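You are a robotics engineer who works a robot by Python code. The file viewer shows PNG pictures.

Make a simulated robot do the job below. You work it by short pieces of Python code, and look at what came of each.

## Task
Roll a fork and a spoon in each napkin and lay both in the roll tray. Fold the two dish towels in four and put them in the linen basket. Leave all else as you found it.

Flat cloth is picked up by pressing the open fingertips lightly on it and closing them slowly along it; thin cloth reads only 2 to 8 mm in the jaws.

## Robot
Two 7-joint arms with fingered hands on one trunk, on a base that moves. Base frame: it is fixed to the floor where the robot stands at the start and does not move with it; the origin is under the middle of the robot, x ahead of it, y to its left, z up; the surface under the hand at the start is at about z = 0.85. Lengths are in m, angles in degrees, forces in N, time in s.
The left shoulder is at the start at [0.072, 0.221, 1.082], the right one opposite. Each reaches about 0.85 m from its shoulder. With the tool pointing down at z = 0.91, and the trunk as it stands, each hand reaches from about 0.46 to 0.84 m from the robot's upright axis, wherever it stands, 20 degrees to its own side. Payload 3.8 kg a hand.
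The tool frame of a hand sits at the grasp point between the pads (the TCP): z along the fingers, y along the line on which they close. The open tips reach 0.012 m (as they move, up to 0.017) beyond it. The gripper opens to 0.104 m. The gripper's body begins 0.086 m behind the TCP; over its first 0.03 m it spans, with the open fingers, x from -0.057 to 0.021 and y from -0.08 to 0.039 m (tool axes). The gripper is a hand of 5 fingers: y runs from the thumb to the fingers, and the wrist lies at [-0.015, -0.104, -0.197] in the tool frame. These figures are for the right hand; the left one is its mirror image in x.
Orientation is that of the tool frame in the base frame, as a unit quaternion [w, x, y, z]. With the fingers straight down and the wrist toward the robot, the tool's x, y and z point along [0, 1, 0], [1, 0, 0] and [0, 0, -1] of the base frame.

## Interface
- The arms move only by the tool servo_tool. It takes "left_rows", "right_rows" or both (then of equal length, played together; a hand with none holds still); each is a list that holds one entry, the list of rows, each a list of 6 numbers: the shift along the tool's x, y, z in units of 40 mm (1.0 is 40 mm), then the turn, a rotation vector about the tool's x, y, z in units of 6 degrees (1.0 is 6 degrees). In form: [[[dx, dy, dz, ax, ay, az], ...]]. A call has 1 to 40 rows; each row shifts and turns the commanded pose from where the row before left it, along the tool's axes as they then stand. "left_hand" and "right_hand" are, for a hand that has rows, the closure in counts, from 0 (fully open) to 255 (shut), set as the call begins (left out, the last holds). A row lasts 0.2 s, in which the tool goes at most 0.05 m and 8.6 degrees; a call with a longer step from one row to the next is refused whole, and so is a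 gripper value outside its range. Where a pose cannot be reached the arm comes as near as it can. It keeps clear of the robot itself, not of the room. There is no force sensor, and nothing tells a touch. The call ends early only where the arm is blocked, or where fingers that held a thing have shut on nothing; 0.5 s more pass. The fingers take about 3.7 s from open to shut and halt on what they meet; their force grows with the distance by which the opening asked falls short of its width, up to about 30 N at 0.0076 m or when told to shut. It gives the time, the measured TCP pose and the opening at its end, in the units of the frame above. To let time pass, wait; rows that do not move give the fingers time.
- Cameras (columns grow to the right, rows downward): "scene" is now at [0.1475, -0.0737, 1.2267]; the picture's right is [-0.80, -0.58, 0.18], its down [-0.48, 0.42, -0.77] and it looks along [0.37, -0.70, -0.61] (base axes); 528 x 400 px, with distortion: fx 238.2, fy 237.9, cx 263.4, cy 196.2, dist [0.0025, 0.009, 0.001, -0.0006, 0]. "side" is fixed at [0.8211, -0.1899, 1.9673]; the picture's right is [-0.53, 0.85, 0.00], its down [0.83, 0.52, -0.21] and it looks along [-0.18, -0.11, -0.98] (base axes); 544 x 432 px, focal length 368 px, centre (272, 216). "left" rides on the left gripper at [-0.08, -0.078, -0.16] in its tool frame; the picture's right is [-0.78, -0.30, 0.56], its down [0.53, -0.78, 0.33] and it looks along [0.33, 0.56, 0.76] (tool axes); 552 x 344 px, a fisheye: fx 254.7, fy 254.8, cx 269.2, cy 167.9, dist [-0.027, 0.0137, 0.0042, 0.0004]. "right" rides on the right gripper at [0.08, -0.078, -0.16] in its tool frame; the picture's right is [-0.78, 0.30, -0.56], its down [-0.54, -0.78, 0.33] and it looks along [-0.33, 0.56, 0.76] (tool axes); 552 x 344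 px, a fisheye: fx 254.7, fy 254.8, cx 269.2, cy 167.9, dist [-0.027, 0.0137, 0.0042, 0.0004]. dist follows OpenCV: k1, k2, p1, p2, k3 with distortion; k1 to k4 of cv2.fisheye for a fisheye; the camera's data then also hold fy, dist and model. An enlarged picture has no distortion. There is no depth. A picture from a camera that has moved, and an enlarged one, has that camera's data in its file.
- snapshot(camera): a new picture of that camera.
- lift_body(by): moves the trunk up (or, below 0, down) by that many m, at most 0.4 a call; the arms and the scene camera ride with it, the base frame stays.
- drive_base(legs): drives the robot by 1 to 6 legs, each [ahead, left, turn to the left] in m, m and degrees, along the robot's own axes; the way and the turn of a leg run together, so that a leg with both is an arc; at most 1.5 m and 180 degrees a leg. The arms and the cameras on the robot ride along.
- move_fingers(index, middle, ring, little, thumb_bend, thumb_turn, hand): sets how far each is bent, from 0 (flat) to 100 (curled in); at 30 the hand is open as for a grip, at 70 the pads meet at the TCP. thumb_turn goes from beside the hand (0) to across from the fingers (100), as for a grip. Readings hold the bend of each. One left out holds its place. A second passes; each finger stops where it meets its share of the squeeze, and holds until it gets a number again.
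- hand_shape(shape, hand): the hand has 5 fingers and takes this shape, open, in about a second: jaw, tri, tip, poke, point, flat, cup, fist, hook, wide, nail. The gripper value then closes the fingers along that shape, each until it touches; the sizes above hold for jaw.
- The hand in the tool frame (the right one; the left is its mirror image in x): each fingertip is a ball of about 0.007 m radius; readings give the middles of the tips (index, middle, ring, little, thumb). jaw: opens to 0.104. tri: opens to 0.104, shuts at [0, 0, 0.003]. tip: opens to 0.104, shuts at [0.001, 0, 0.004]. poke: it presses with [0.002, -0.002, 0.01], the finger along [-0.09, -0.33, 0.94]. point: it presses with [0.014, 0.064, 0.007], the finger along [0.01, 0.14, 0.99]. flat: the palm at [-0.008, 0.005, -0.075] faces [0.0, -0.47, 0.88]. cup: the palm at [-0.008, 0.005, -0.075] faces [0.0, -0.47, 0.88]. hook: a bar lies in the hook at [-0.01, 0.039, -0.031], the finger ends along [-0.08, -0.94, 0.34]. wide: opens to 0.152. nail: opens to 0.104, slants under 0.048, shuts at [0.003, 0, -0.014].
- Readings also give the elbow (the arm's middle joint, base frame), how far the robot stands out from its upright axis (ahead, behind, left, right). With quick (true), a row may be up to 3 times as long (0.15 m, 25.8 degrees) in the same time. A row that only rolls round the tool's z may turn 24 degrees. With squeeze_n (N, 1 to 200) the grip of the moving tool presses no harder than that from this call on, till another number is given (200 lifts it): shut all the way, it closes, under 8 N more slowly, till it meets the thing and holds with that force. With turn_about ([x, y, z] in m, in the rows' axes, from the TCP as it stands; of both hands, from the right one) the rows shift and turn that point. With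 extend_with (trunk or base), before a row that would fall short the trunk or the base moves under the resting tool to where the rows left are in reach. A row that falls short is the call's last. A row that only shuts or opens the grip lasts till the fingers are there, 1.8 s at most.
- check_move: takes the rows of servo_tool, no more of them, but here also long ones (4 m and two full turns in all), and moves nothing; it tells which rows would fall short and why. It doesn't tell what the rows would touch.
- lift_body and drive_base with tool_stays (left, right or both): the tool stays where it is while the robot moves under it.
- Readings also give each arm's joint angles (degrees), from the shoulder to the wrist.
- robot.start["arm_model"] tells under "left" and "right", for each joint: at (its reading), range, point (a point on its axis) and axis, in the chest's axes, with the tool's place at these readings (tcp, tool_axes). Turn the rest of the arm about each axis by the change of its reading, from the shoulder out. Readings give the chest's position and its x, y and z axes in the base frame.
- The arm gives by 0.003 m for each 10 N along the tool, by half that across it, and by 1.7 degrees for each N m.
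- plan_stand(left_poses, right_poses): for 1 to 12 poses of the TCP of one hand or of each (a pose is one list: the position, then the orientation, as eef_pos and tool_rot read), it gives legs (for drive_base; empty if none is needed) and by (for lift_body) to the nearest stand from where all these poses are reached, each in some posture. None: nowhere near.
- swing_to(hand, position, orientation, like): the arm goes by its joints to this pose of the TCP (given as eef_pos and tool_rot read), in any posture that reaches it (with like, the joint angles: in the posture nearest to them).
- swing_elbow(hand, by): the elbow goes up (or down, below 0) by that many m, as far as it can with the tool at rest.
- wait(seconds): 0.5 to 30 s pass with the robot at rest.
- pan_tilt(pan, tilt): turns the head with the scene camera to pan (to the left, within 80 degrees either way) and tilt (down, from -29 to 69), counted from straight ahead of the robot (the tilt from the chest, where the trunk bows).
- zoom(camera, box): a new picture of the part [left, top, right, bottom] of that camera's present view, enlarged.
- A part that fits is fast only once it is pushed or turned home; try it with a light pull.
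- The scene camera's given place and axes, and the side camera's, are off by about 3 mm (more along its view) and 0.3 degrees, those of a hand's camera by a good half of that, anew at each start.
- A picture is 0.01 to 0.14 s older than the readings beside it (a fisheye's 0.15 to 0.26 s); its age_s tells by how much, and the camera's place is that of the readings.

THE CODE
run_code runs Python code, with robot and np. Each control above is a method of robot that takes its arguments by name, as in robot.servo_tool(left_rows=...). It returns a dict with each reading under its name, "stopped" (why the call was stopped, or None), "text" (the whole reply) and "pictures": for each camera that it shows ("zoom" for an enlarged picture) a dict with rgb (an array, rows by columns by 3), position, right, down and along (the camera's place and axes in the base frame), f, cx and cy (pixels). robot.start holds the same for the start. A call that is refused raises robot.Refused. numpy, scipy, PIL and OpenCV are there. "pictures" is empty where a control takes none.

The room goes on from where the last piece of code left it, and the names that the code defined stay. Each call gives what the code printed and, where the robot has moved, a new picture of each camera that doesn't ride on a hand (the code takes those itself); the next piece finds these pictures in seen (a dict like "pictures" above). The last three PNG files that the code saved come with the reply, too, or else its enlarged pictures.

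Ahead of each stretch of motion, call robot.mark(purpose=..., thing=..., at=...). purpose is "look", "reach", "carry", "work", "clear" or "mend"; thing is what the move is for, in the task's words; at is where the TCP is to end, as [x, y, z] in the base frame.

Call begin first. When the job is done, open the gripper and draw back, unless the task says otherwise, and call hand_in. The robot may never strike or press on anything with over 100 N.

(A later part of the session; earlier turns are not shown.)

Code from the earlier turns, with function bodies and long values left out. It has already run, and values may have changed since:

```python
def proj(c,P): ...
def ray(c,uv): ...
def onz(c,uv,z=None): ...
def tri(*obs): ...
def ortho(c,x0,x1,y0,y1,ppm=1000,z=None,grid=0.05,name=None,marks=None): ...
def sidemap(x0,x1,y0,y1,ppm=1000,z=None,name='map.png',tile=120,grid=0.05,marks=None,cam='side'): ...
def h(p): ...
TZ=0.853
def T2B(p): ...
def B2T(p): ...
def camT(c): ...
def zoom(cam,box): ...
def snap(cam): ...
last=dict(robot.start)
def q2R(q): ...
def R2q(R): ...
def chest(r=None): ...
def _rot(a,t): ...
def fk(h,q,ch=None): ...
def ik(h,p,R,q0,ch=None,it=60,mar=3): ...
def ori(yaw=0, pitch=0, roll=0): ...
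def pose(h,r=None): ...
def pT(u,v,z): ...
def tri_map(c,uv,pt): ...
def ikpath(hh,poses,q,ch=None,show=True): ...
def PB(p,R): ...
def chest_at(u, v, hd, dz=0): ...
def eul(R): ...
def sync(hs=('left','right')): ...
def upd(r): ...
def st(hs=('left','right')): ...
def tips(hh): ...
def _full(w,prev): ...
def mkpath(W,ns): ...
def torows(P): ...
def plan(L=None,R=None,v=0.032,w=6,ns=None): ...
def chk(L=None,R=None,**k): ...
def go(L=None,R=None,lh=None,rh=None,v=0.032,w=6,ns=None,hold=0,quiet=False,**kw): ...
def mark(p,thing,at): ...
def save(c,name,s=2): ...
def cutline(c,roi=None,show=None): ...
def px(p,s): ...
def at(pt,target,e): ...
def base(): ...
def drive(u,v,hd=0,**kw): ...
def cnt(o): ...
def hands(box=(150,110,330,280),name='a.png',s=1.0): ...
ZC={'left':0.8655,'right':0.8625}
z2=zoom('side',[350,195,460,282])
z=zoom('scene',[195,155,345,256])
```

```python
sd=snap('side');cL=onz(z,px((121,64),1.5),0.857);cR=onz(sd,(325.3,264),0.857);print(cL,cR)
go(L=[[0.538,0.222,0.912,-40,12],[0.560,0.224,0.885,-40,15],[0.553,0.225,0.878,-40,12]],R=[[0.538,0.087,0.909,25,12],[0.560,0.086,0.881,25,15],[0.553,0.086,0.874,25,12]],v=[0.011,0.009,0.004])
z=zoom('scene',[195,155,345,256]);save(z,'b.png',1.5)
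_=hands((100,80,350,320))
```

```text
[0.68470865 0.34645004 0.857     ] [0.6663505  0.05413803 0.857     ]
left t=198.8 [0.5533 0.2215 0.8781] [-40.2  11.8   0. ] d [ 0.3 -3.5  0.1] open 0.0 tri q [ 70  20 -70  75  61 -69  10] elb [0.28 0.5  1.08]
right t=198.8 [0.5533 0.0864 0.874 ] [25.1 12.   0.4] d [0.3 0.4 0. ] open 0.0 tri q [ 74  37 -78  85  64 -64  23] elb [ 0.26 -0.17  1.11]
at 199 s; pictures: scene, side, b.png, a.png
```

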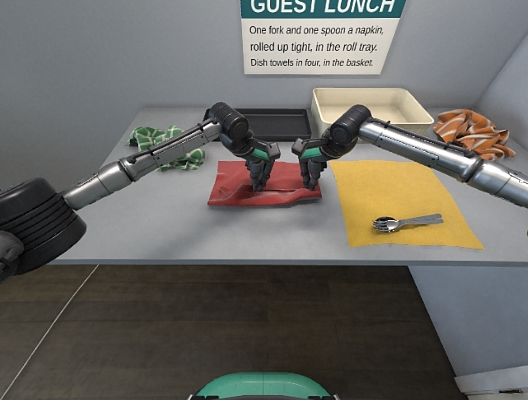

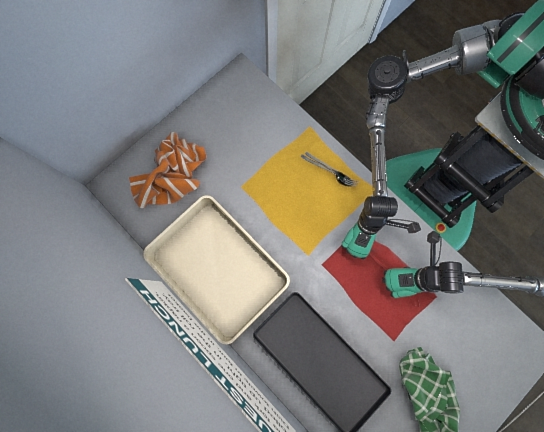

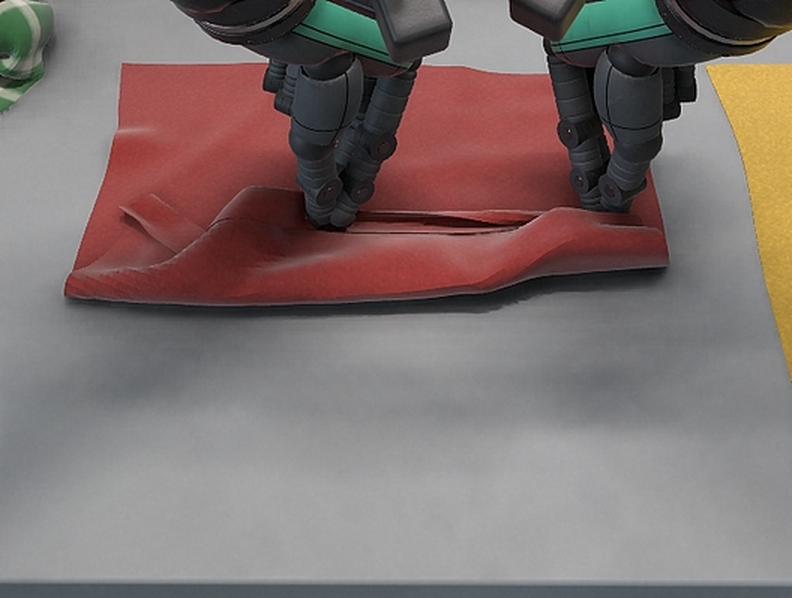

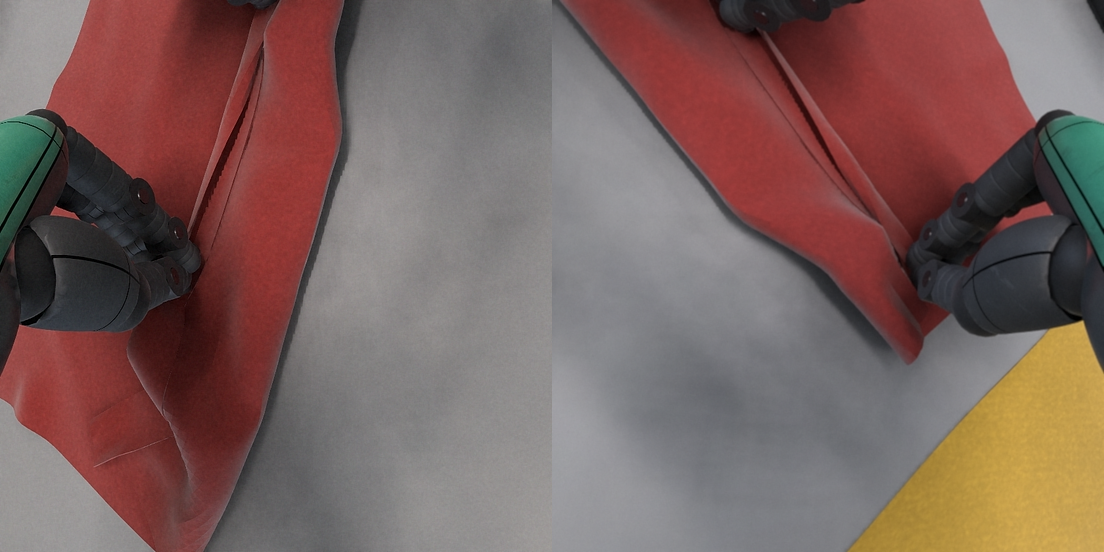

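```python
mark('clear','napkin',[0.58,0.085,0.91])
go(L=[[0.558,0.226,0.884,-38,8]],R=[[0.558,0.086,0.880,24,8]],lh=cnt(0.026),rh=cnt(0.026),ns=[3],squeeze_n=30,quiet=True)
mark('reach','napkin',[0.641,0.086,0.862])
go(L=[[0.575,0.235,0.91,-32,6],[0.655,0.318,0.895,-2,1],[0.660,0.322,0.8652,0,1]],R=[[0.572,0.085,0.905,20,6],[0.638,0.086,0.89,2,1],[0.641,0.087,0.8617,0,1]],v=[0.016,0.032,0.011],w=7)
mark('work','napkin',[0.47,0.087,0.875])
go(L=[[0.650]],R=[[0.631]],lh=255,rh=255,ns=[6],squeeze_n=7)
for hh in ('left','right'): print(last[hh+'_fingertips'])
_=hands((100,80,350,320))
z=zoom('scene',[195,145,345,246]);save(z,'c.png',1.5)
```

```text
left t=202.7 [0.6605 0.3197 0.8681] [-0.1  0.9 -0. ] d [ 0.5 -2.3  2.9] open 0.0269 tri q [ 70  21 -67  62  40 -61  42] elb [0.28 0.51 1.08]
right t=202.7 [0.6416 0.0861 0.8636] [0.2 0.8 0.3] d [ 0.6 -0.9  1.9] open 0.0277 tri q [ 74  27 -78  70  45 -59  50] elb [ 0.28 -0.12  1.1 ]
left t=204.4 [0.65   0.3197 0.8678] [-0.1  1.  -0.1] d [-0.  -2.3  2.6] open 0.0 tri q [ 69  23 -67  66  39 -63  44] elb [0.27 0.52 1.08]
right t=204.4 [0.6315 0.0866 0.8645] [0.2 0.8 0.2] d [ 0.5 -0.4  2.8] open 0.0 tri q [ 74  29 -79  73  45 -60  52] elb [ 0.27 -0.13  1.1 ]
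[[-0.009, 0.001, 0.0038], [0.008, 0.0015, 0.0043], [0.0254, -0.0073, -0.056], [0.0373, -0.0086, -0.0628], [-0.0007, -0.008, 0.0044]]
[[0.0091, 0.005, 0.0048], [-0.0095, 0.0039, 0.0057], [-0.0242, -0.0069, -0.0561], [-0.0358, -0.0088, -0.062], [0.0, -0.0086, 0.0039]]
at 205 s; pictures: scene, side, a.png, c.png
```

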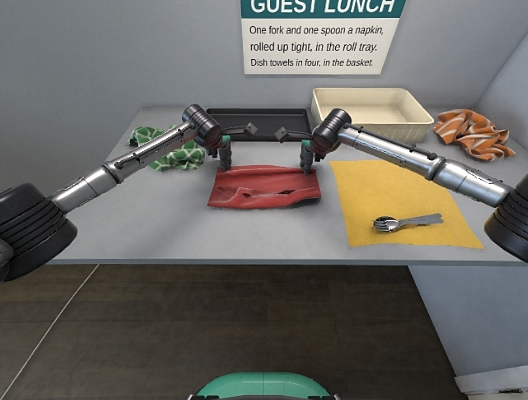

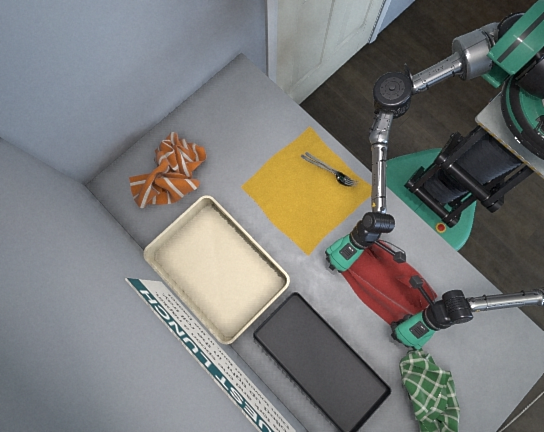

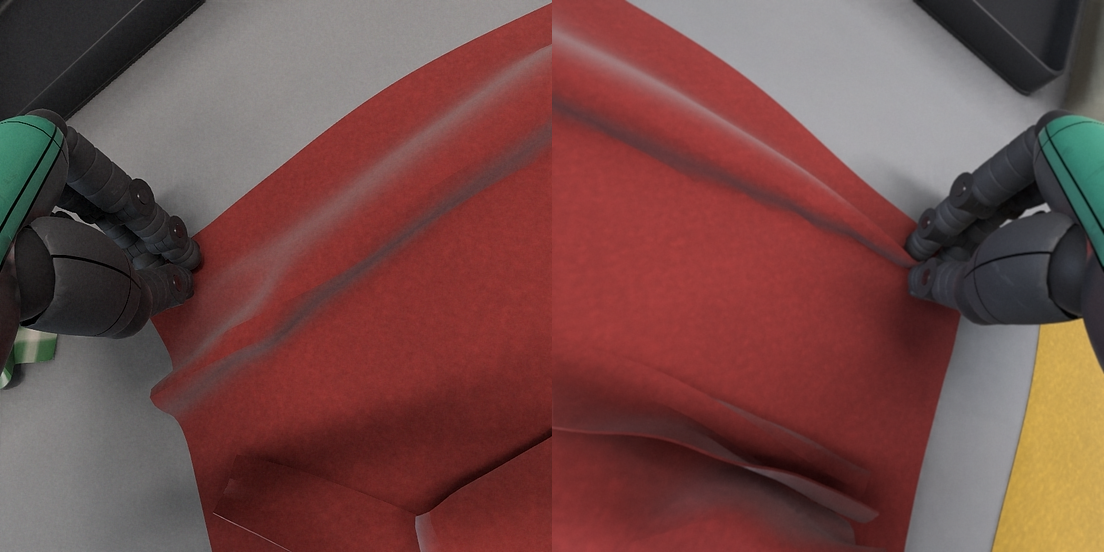

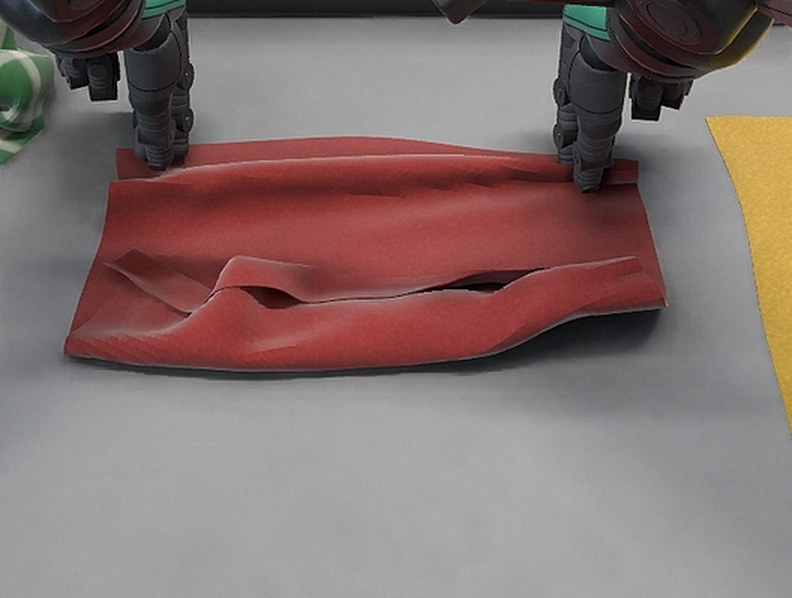

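```python
rg=onz(z,px((150,183),1.5),0.864);ed=onz(z,px((125,148),1.5),0.857);print(rg,ed)
uc=float(np.clip(rg[0]+0.008,0.61,0.635))
mark('mend','napkin',[uc,0.322,0.866])
go(L=[[0.646,0.322,0.886,0,0],[uc+0.002,0.322,0.888,0,-0.5],[uc,0.322,0.8652,0,-0.5]],lh=cnt(0.034),ns=[2,3,3],squeeze_n=30)
go(L=[[]],lh=255,ns=[6],squeeze_n=7)
print(last['left_fingertips'])
_=hands((100,80,350,320))
z=zoom('scene',[195,145,345,246]);save(z,'c.png',1.5)
```

```text
[0.61882784 0.32124242 0.864     ] [0.65627731 0.34065216 0.857     ]
left t=207.0 [0.6269 0.3197 0.8677] [-0.1 -0.8 -0.1] d [ 0.1 -2.3  2.5] open 0.0319 tri q [ 67  28 -68  76  36 -64  50] elb [0.26 0.54 1.07]
left t=210.1 [0.6267 0.32   0.8683] [-0.1 -0.8 -0.1] d [-0.1 -2.   3.1] open 0.0 tri q [ 67  28 -68  76  36 -64  50] elb [0.26 0.54 1.07]
[[-0.0096, 0.0017, 0.0041], [0.0073, 0.003, 0.0051], [0.025, -0.0054, -0.0645], [0.0369, -0.0057, -0.0704], [0.0004, -0.0071, 0.0056]]
at 210 s; pictures: scene, side, a.png, c.png
```

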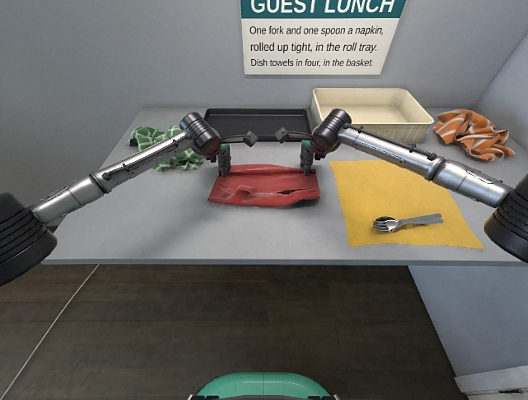

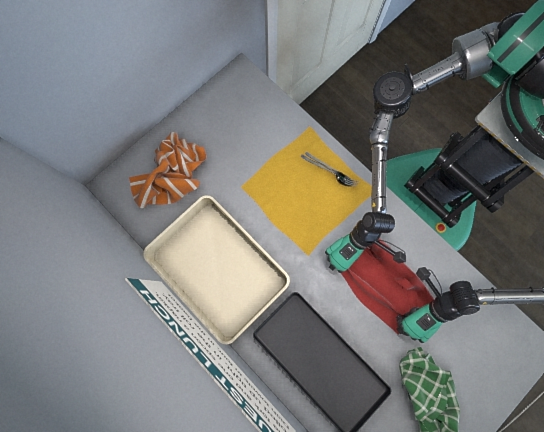

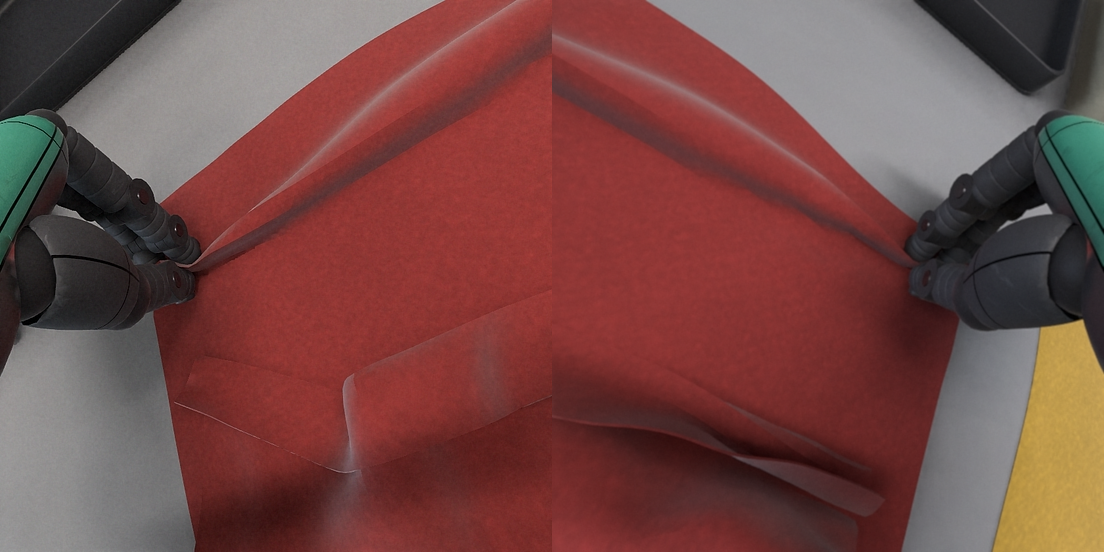

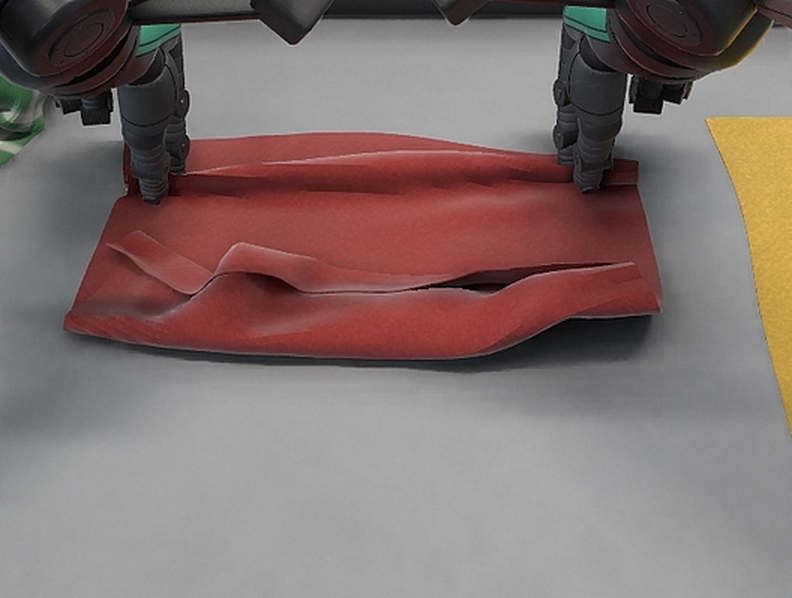

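```python
mark('work','napkin',[0.47,0.087,0.878])
go(L=[[0.613,0.324,0.902,0,-3],[0.568,0.325,0.930,0,-10],[0.52,0.325,0.926,0,-16],[0.487,0.325,0.906,0,-20]],R=[[0.615,0.086,0.899,0,-3],[0.569,0.085,0.927,0,-10],[0.52,0.085,0.923,0,-16],[0.487,0.085,0.903,0,-20]],lh=255,rh=255,v=0.013,squeeze_n=15)
_=hands((60,60,350,330))
z2=zoom('side',[340,205,460,300]);save(z2,'b.png',1.5)
z=zoom('scene',[195,155,345,256]);save(z,'c.png',1.5)
```

```text
left t=213.3 [0.4868 0.3226 0.9066] [  0.3 -19.9  -0.3] d [-0.2 -2.4  0.6] open 0.0 tri q [ 54  51 -73 124   6 -74  78] elb [0.18 0.64 1.06]
right t=213.3 [0.4871 0.0845 0.9029] [ -0.1 -20.2   0.1] d [ 0.1 -0.5 -0.1] open 0.0 tri q [ 64  53 -84 125   7 -72  84] elb [ 0.19 -0.23  1.09]
at 214 s; pictures: scene, side, a.png, b.png, c.png
```

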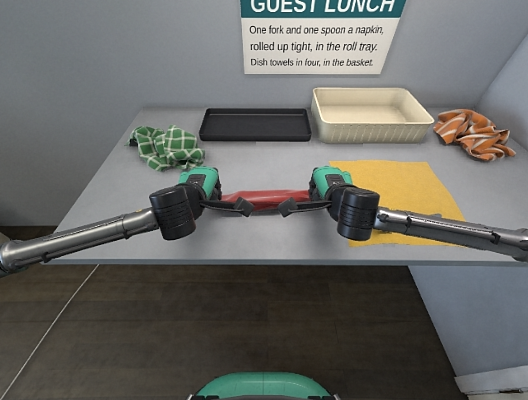

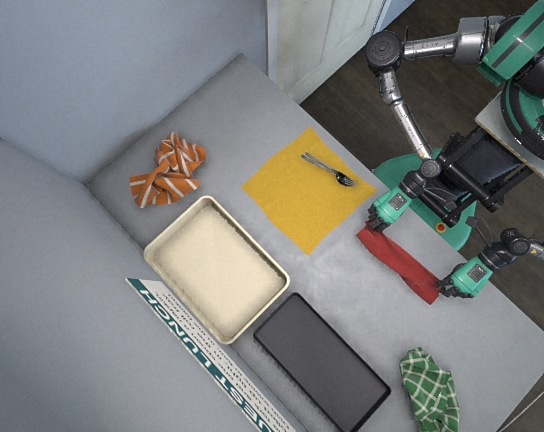

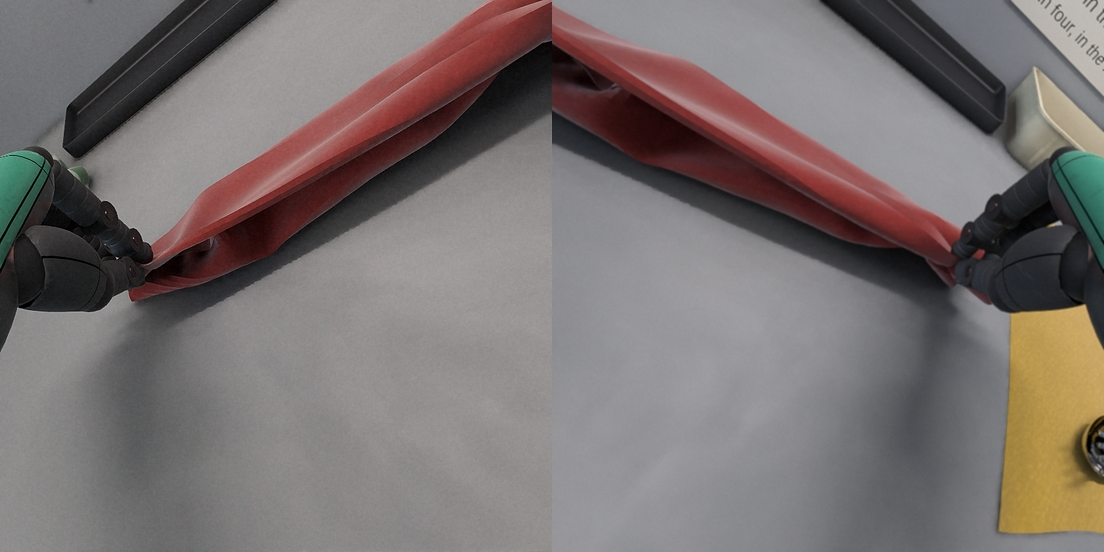

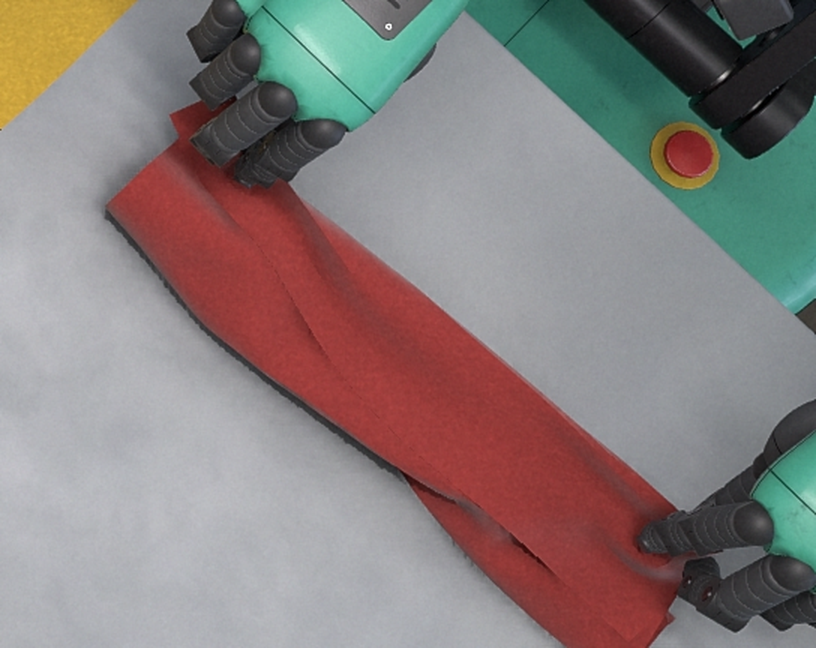

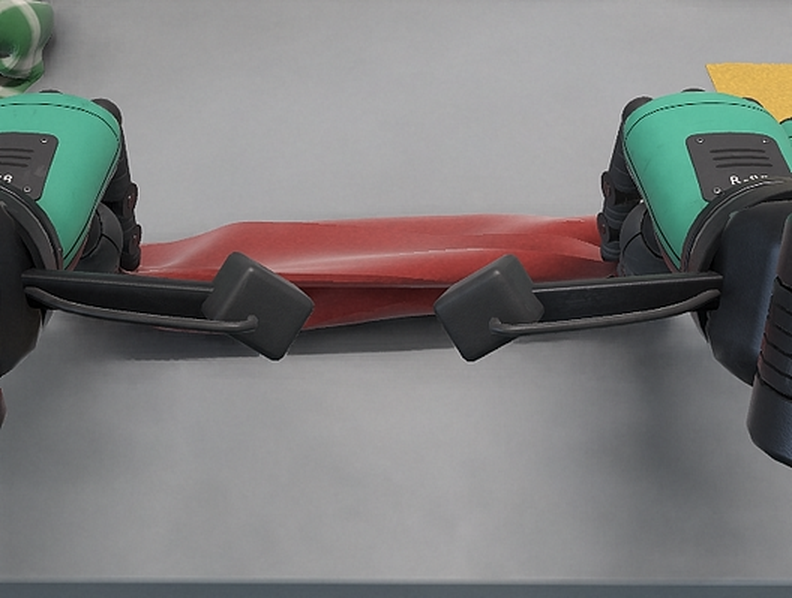

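```python
go(L=[[0.458,0.325,0.888,0,-16],[0.432,0.325,0.874,0,-10]],R=[[0.458,0.085,0.885,0,-16],[0.432,0.085,0.871,0,-10]],v=0.009)
_=hands((60,60,350,330))
z2=zoom('side',[355,190,475,285]);save(z2,'b.png',1.5)
z=zoom('scene',[195,165,345,266]);save(z,'c.png',1.5)
```

```text
left t=215.5 [0.4324 0.3224 0.875 ] [  0.3 -10.3   0. ] d [ 0.4 -2.6  1. ] open 0.0 tri q [ 51  52 -73 129  12 -78  77] elb [0.17 0.64 1.06]
right t=215.5 [0.4321 0.084  0.8708] [ -0.1 -10.3   0.3] d [ 0.1 -1.  -0.2] open 0.0 tri q [ 62  55 -84 129  14 -75  83] elb [ 0.18 -0.24  1.09]
at 216 s; pictures: scene, side, a.png, b.png, c.png
```

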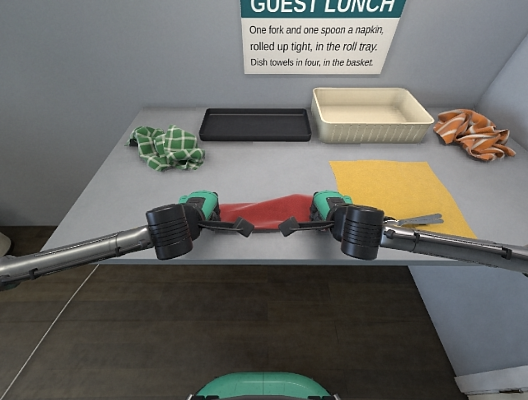

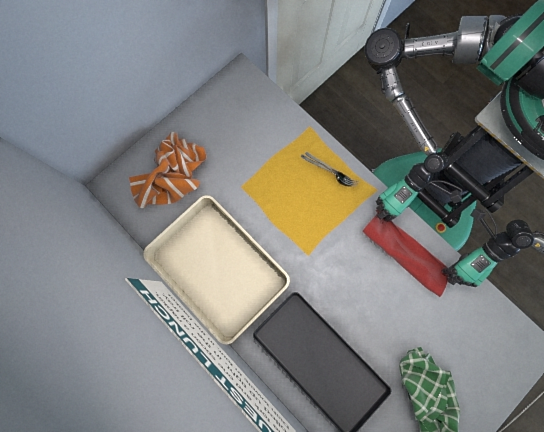

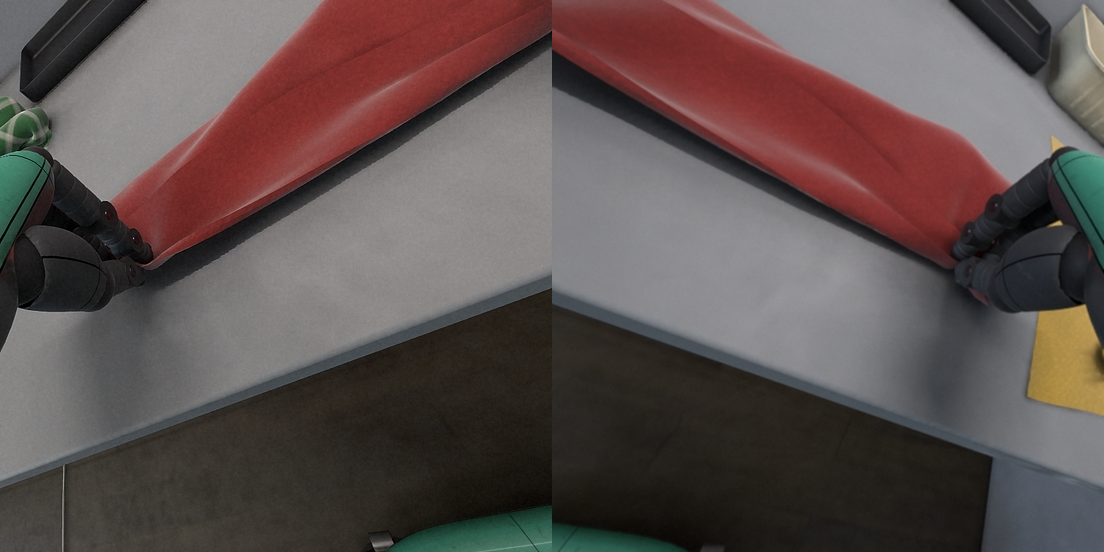

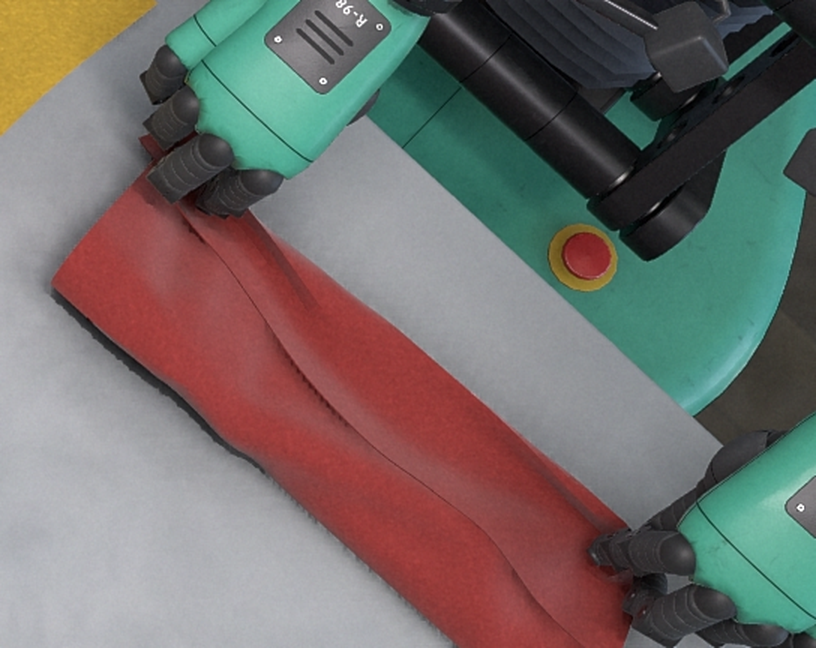

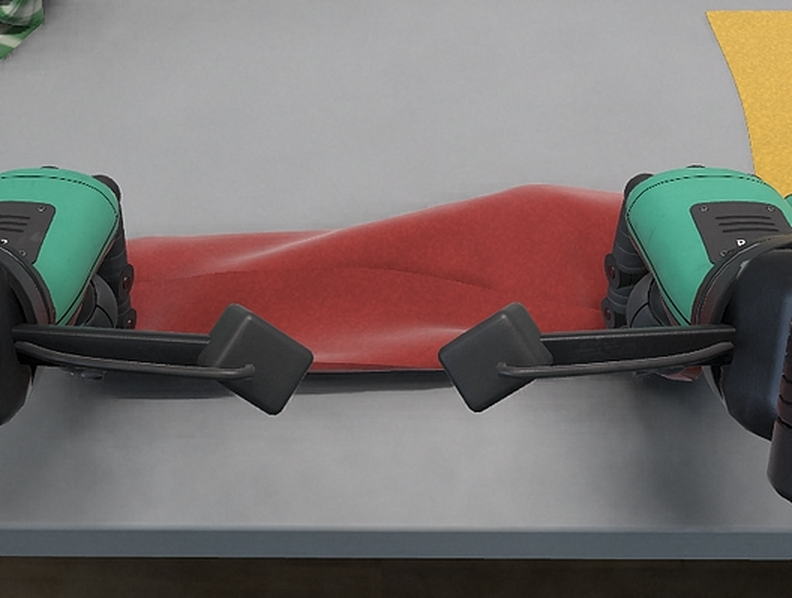

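```python
go(L=[[0.408,0.325,0.871,0,-5]],R=[[0.421,0.085,0.868,0,-5]],v=0.008,quiet=True)
mark('clear','napkin',[0.46,0.08,0.92])
go(L=[[0.405,0.325,0.874,0,-3]],R=[[0.418,0.085,0.871,0,-3]],lh=cnt(0.03),rh=cnt(0.03),ns=[3],squeeze_n=30,quiet=True)
go(L=[[0.408,0.33,0.90,0,-2],[0.45,0.345,0.935,-15,0]],R=[[0.42,0.083,0.90,0,-2],[0.455,0.07,0.935,15,0]],lh=cnt(0.06),rh=cnt(0.06),v=[0.014,0.022])
_=hands((60,60,350,340))
z2=zoom('side',[355,195,470,286]);_=ortho(z2,0.38,0.56,0.02,0.38,ppm=3000,z=0.865,grid=0.02,name='m2.png')
z=zoom('scene',[195,165,345,266]);save(z,'c.png',2)
```

```text
left t=219.4 [0.4506 0.3432 0.9361] [-14.8  -0.2   0.1] d [ 0.6 -1.8  1.1] open 0.0582 tri q [ 61  58 -64 125  45 -72  50] elb [0.17 0.66 1.1 ]
right t=219.4 [0.4551 0.0687 0.9348] [14.9 -0.2  0.1] d [ 0.1 -1.3 -0.2] open 0.0586 tri q [ 72  60 -76 124  48 -67  54] elb [ 0.18 -0.25  1.13]
at 219 s; pictures: scene, side, a.png, m2.png, c.png
```

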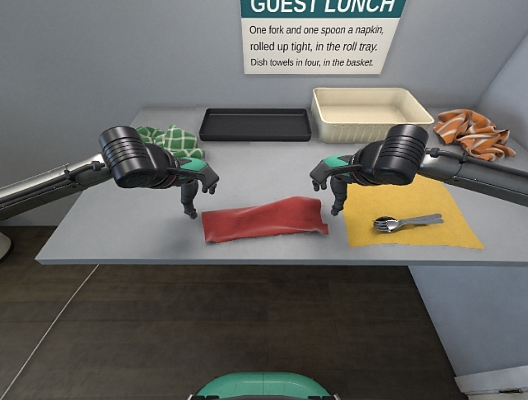

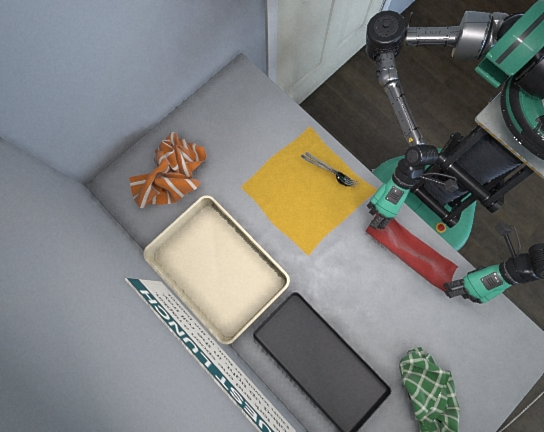

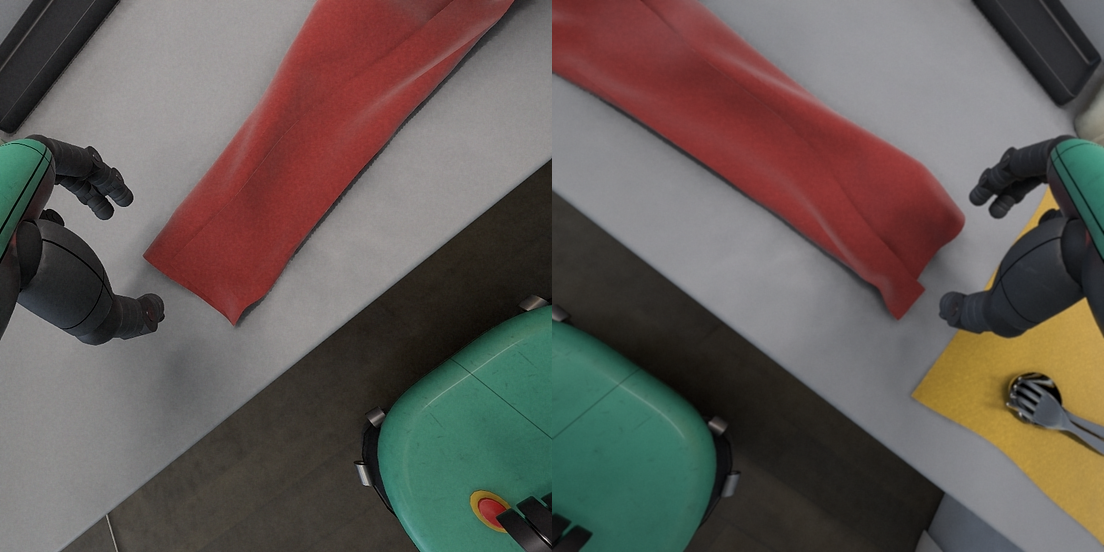

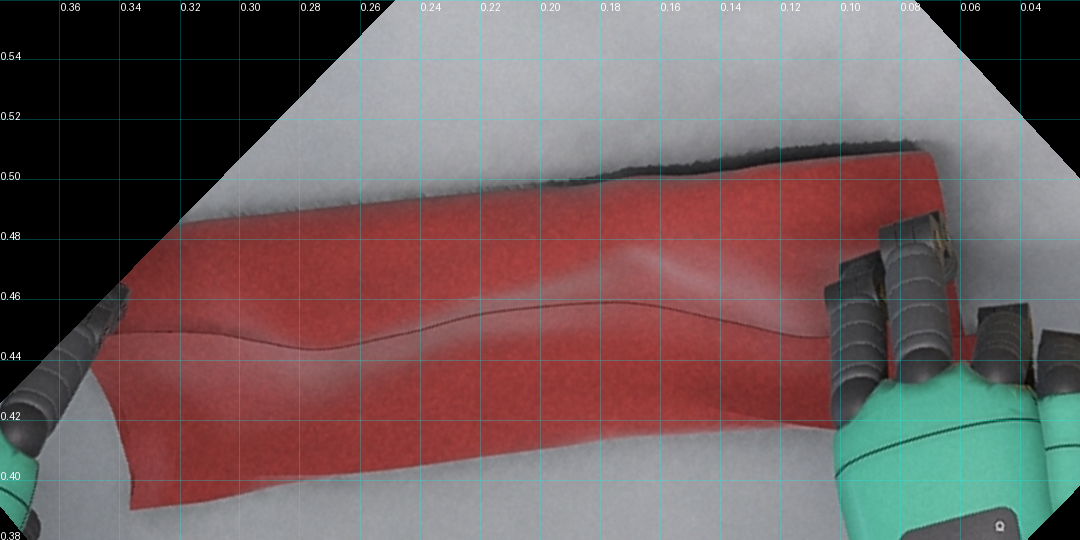

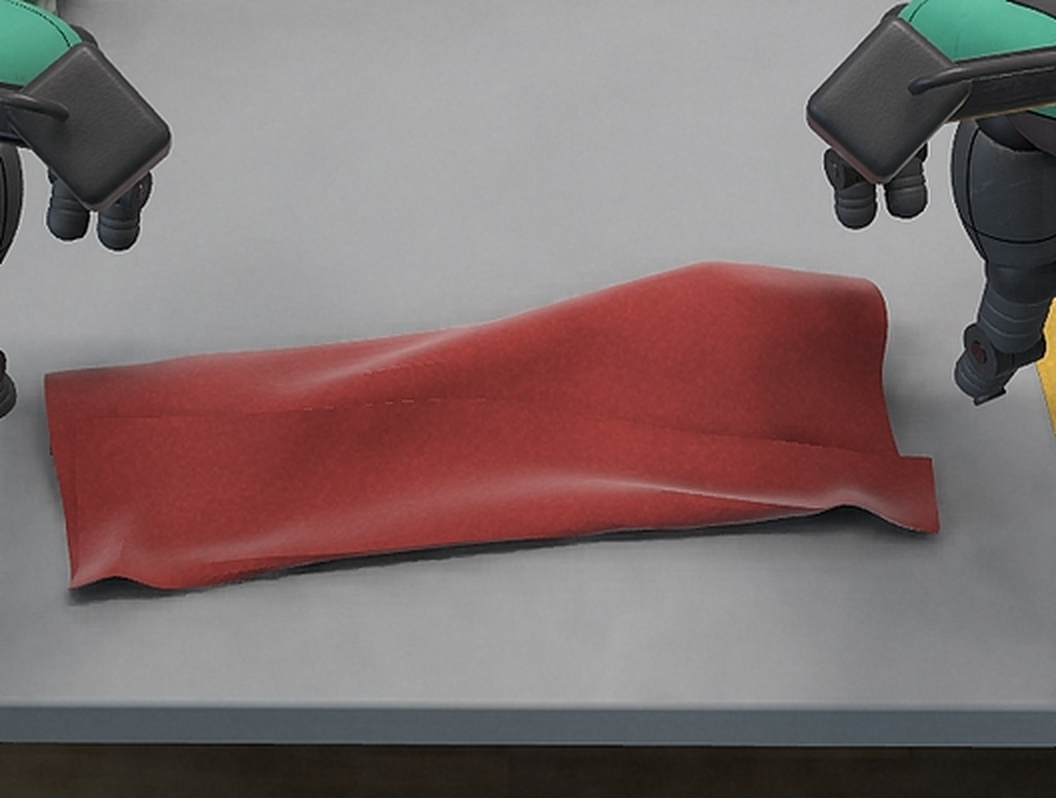

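```python
mark('reach','napkin',[0.489,0.212,0.866])
go(L=[[0.485,0.235,0.935,3,2],[0.489,0.213,0.905,5,3],[0.489,0.213,0.8665,5,3]],R=[[0.46,0.02,0.94,25,0],[0.465,-0.02,0.94,30,0]],lh=cnt(0.035),v=[0.028,0.016,0.01])
cl=zoom('left',[190,90,460,330]);save(cl,'b.png',1.3)
go(L=[[]],lh=255,ns=[7],squeeze_n=12)
print(last['left_fingertips'])
_=hands((60,60,350,340))
z=zoom('scene',[195,165,345,266]);save(z,'c.png',1.5)
```

```text
left t=221.9 [0.4902 0.2105 0.8675] [5.  2.9 0.2] d [ 1.2 -2.5  1. ] open 0.0336 tri q [ 63  23 -74 100  28 -87  74] elb [0.26 0.52 1.05]
right t=221.9 [ 0.4651 -0.0215  0.9399] [30.1 -0.3 -0.2] d [ 0.1 -1.5 -0.1] open 0.0586 tri q [ 72  74 -73 118  71 -51  17] elb [ 0.12 -0.29  1.16]
left t=225.6 [0.4903 0.2104 0.868 ] [5.  2.9 0.2] d [ 1.3 -2.6  1.5] open 0.0 tri q [ 63  23 -74 100  28 -87  74] elb [0.26 0.52 1.05]
[[-0.0089, 0.0016, 0.0033], [0.0079, 0.0035, 0.0055], [0.025, -0.0039, -0.0645], [0.0371, -0.005, -0.0707], [0.0016, -0.0126, 0.0047]]
at 227 s; pictures: scene, side, b.png, a.png, c.png
```

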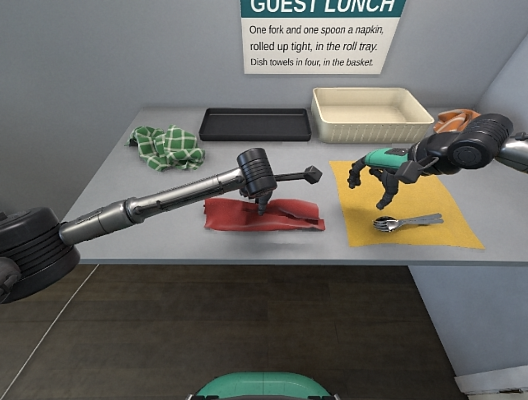

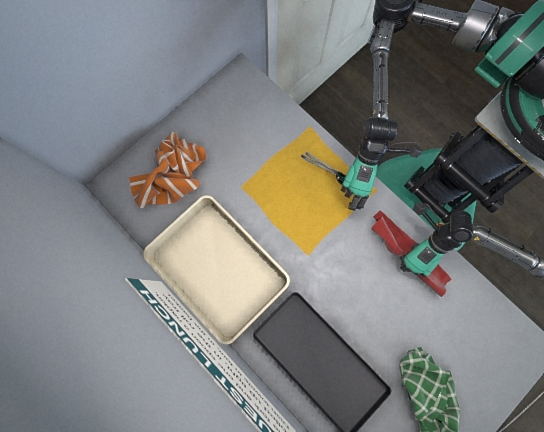

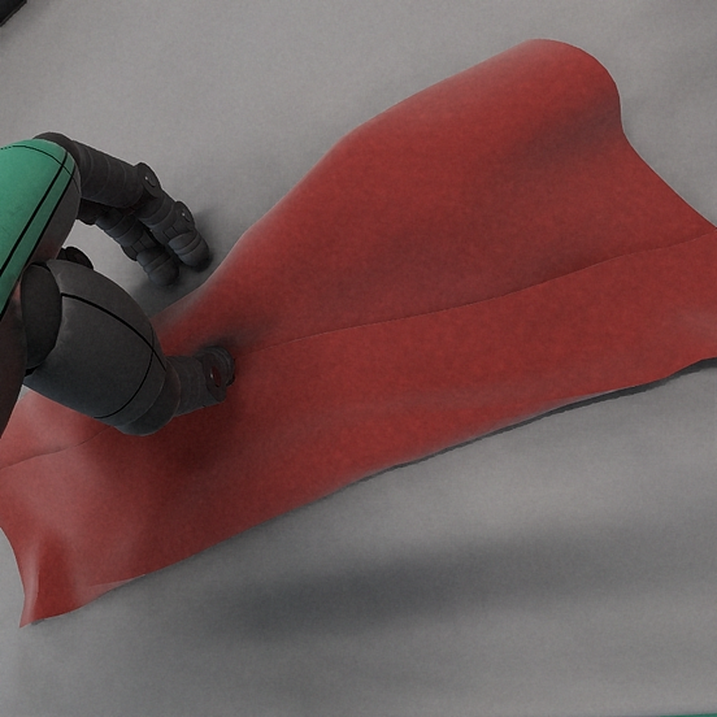

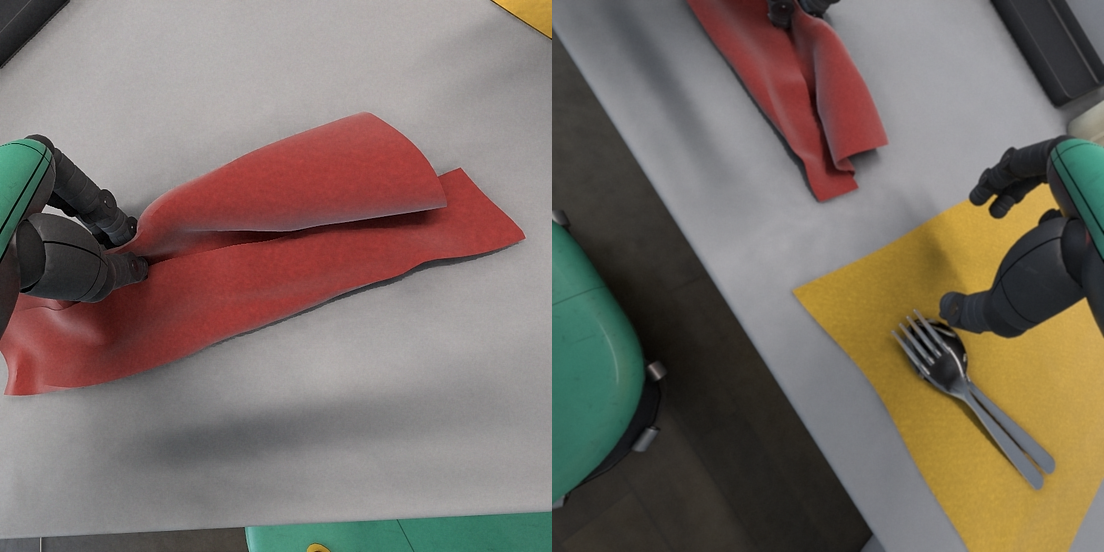

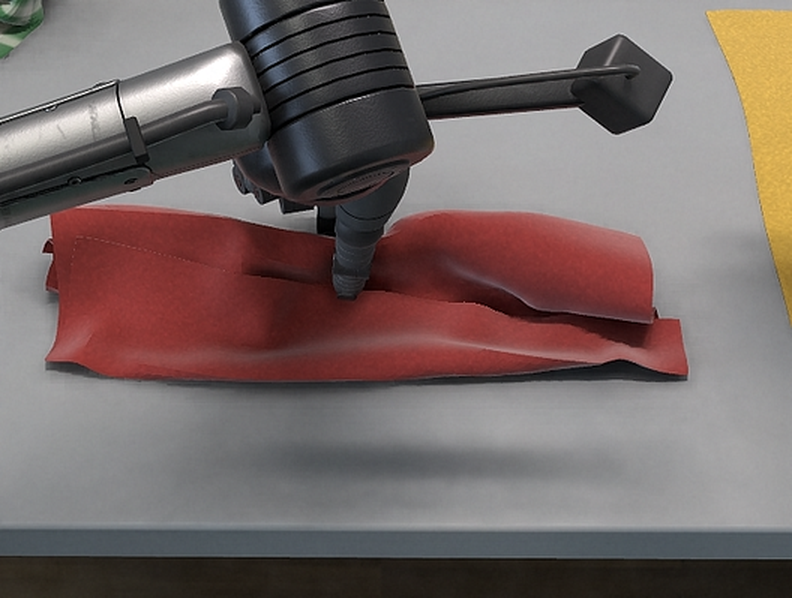

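```python
st()
import inspect
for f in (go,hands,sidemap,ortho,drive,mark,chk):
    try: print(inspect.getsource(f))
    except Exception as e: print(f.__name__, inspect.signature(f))
sidemap(0.3,1.05,-0.7,0.7,800,TZ,'map.png')
c=snap('scene'); save(c,'scene.png',2)
hands([0,0,552,344],'hands.png')
```

```text
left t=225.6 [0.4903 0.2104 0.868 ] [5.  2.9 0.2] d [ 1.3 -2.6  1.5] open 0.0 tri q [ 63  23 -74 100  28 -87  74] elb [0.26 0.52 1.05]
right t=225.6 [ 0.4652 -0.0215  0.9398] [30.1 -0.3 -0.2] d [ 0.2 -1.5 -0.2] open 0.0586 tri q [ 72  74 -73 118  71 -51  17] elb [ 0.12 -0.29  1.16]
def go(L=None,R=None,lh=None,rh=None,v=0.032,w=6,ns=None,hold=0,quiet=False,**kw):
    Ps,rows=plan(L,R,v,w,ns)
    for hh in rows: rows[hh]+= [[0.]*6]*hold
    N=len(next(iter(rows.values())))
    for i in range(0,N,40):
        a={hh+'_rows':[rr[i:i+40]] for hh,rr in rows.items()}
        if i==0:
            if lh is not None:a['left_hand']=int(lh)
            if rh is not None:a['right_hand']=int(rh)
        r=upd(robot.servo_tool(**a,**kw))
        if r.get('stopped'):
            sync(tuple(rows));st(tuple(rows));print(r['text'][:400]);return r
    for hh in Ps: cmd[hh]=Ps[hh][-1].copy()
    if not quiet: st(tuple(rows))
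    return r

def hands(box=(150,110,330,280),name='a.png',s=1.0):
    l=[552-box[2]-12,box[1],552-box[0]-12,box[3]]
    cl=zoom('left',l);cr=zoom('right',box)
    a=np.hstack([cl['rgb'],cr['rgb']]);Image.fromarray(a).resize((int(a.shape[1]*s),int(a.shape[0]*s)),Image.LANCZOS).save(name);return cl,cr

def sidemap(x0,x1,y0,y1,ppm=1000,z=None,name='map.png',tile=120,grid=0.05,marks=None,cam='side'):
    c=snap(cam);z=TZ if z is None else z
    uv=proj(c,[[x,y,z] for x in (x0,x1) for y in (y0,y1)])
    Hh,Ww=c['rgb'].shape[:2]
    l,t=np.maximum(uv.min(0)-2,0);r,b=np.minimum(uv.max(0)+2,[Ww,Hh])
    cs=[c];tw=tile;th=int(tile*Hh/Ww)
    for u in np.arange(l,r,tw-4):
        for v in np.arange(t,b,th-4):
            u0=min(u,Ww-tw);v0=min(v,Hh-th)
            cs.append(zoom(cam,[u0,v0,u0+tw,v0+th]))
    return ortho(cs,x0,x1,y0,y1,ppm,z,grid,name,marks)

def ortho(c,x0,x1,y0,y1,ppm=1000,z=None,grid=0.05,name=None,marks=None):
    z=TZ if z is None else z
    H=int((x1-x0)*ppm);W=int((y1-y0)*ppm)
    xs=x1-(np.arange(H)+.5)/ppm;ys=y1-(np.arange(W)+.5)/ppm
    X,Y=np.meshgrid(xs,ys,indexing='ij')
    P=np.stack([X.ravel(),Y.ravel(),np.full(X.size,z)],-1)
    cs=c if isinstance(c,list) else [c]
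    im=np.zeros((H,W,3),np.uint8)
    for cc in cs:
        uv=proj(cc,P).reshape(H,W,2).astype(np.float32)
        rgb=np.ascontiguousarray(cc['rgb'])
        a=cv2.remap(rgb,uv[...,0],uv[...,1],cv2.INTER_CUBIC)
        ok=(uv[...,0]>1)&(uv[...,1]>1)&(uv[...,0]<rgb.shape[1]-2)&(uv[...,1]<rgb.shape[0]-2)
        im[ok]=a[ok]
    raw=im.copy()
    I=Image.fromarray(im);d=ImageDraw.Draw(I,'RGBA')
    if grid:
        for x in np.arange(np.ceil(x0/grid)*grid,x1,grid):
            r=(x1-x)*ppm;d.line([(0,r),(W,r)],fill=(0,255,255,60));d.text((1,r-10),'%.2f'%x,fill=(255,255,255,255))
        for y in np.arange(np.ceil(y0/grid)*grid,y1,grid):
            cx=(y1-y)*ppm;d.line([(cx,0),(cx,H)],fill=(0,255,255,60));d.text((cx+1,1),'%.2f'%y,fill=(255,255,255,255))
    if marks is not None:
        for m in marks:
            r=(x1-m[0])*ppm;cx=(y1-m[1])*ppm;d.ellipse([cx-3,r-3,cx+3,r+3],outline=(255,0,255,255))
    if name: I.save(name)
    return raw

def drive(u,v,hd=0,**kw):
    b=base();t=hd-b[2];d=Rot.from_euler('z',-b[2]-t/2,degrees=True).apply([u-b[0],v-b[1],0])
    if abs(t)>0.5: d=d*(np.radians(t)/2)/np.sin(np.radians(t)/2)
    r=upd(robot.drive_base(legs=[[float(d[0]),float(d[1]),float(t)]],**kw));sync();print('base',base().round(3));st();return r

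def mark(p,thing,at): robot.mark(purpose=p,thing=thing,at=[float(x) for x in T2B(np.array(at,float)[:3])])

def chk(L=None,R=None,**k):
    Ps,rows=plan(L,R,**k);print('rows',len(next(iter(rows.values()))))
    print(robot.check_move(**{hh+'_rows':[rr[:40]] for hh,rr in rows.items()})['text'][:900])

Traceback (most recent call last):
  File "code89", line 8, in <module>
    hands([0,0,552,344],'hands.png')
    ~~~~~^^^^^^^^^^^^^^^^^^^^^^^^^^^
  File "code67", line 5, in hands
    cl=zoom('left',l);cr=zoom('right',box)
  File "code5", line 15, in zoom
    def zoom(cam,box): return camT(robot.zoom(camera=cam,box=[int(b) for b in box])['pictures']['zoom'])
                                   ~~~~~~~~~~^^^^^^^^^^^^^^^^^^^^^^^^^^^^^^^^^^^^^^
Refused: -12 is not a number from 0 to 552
at 229 s; pictures: map.png, scene.png
```

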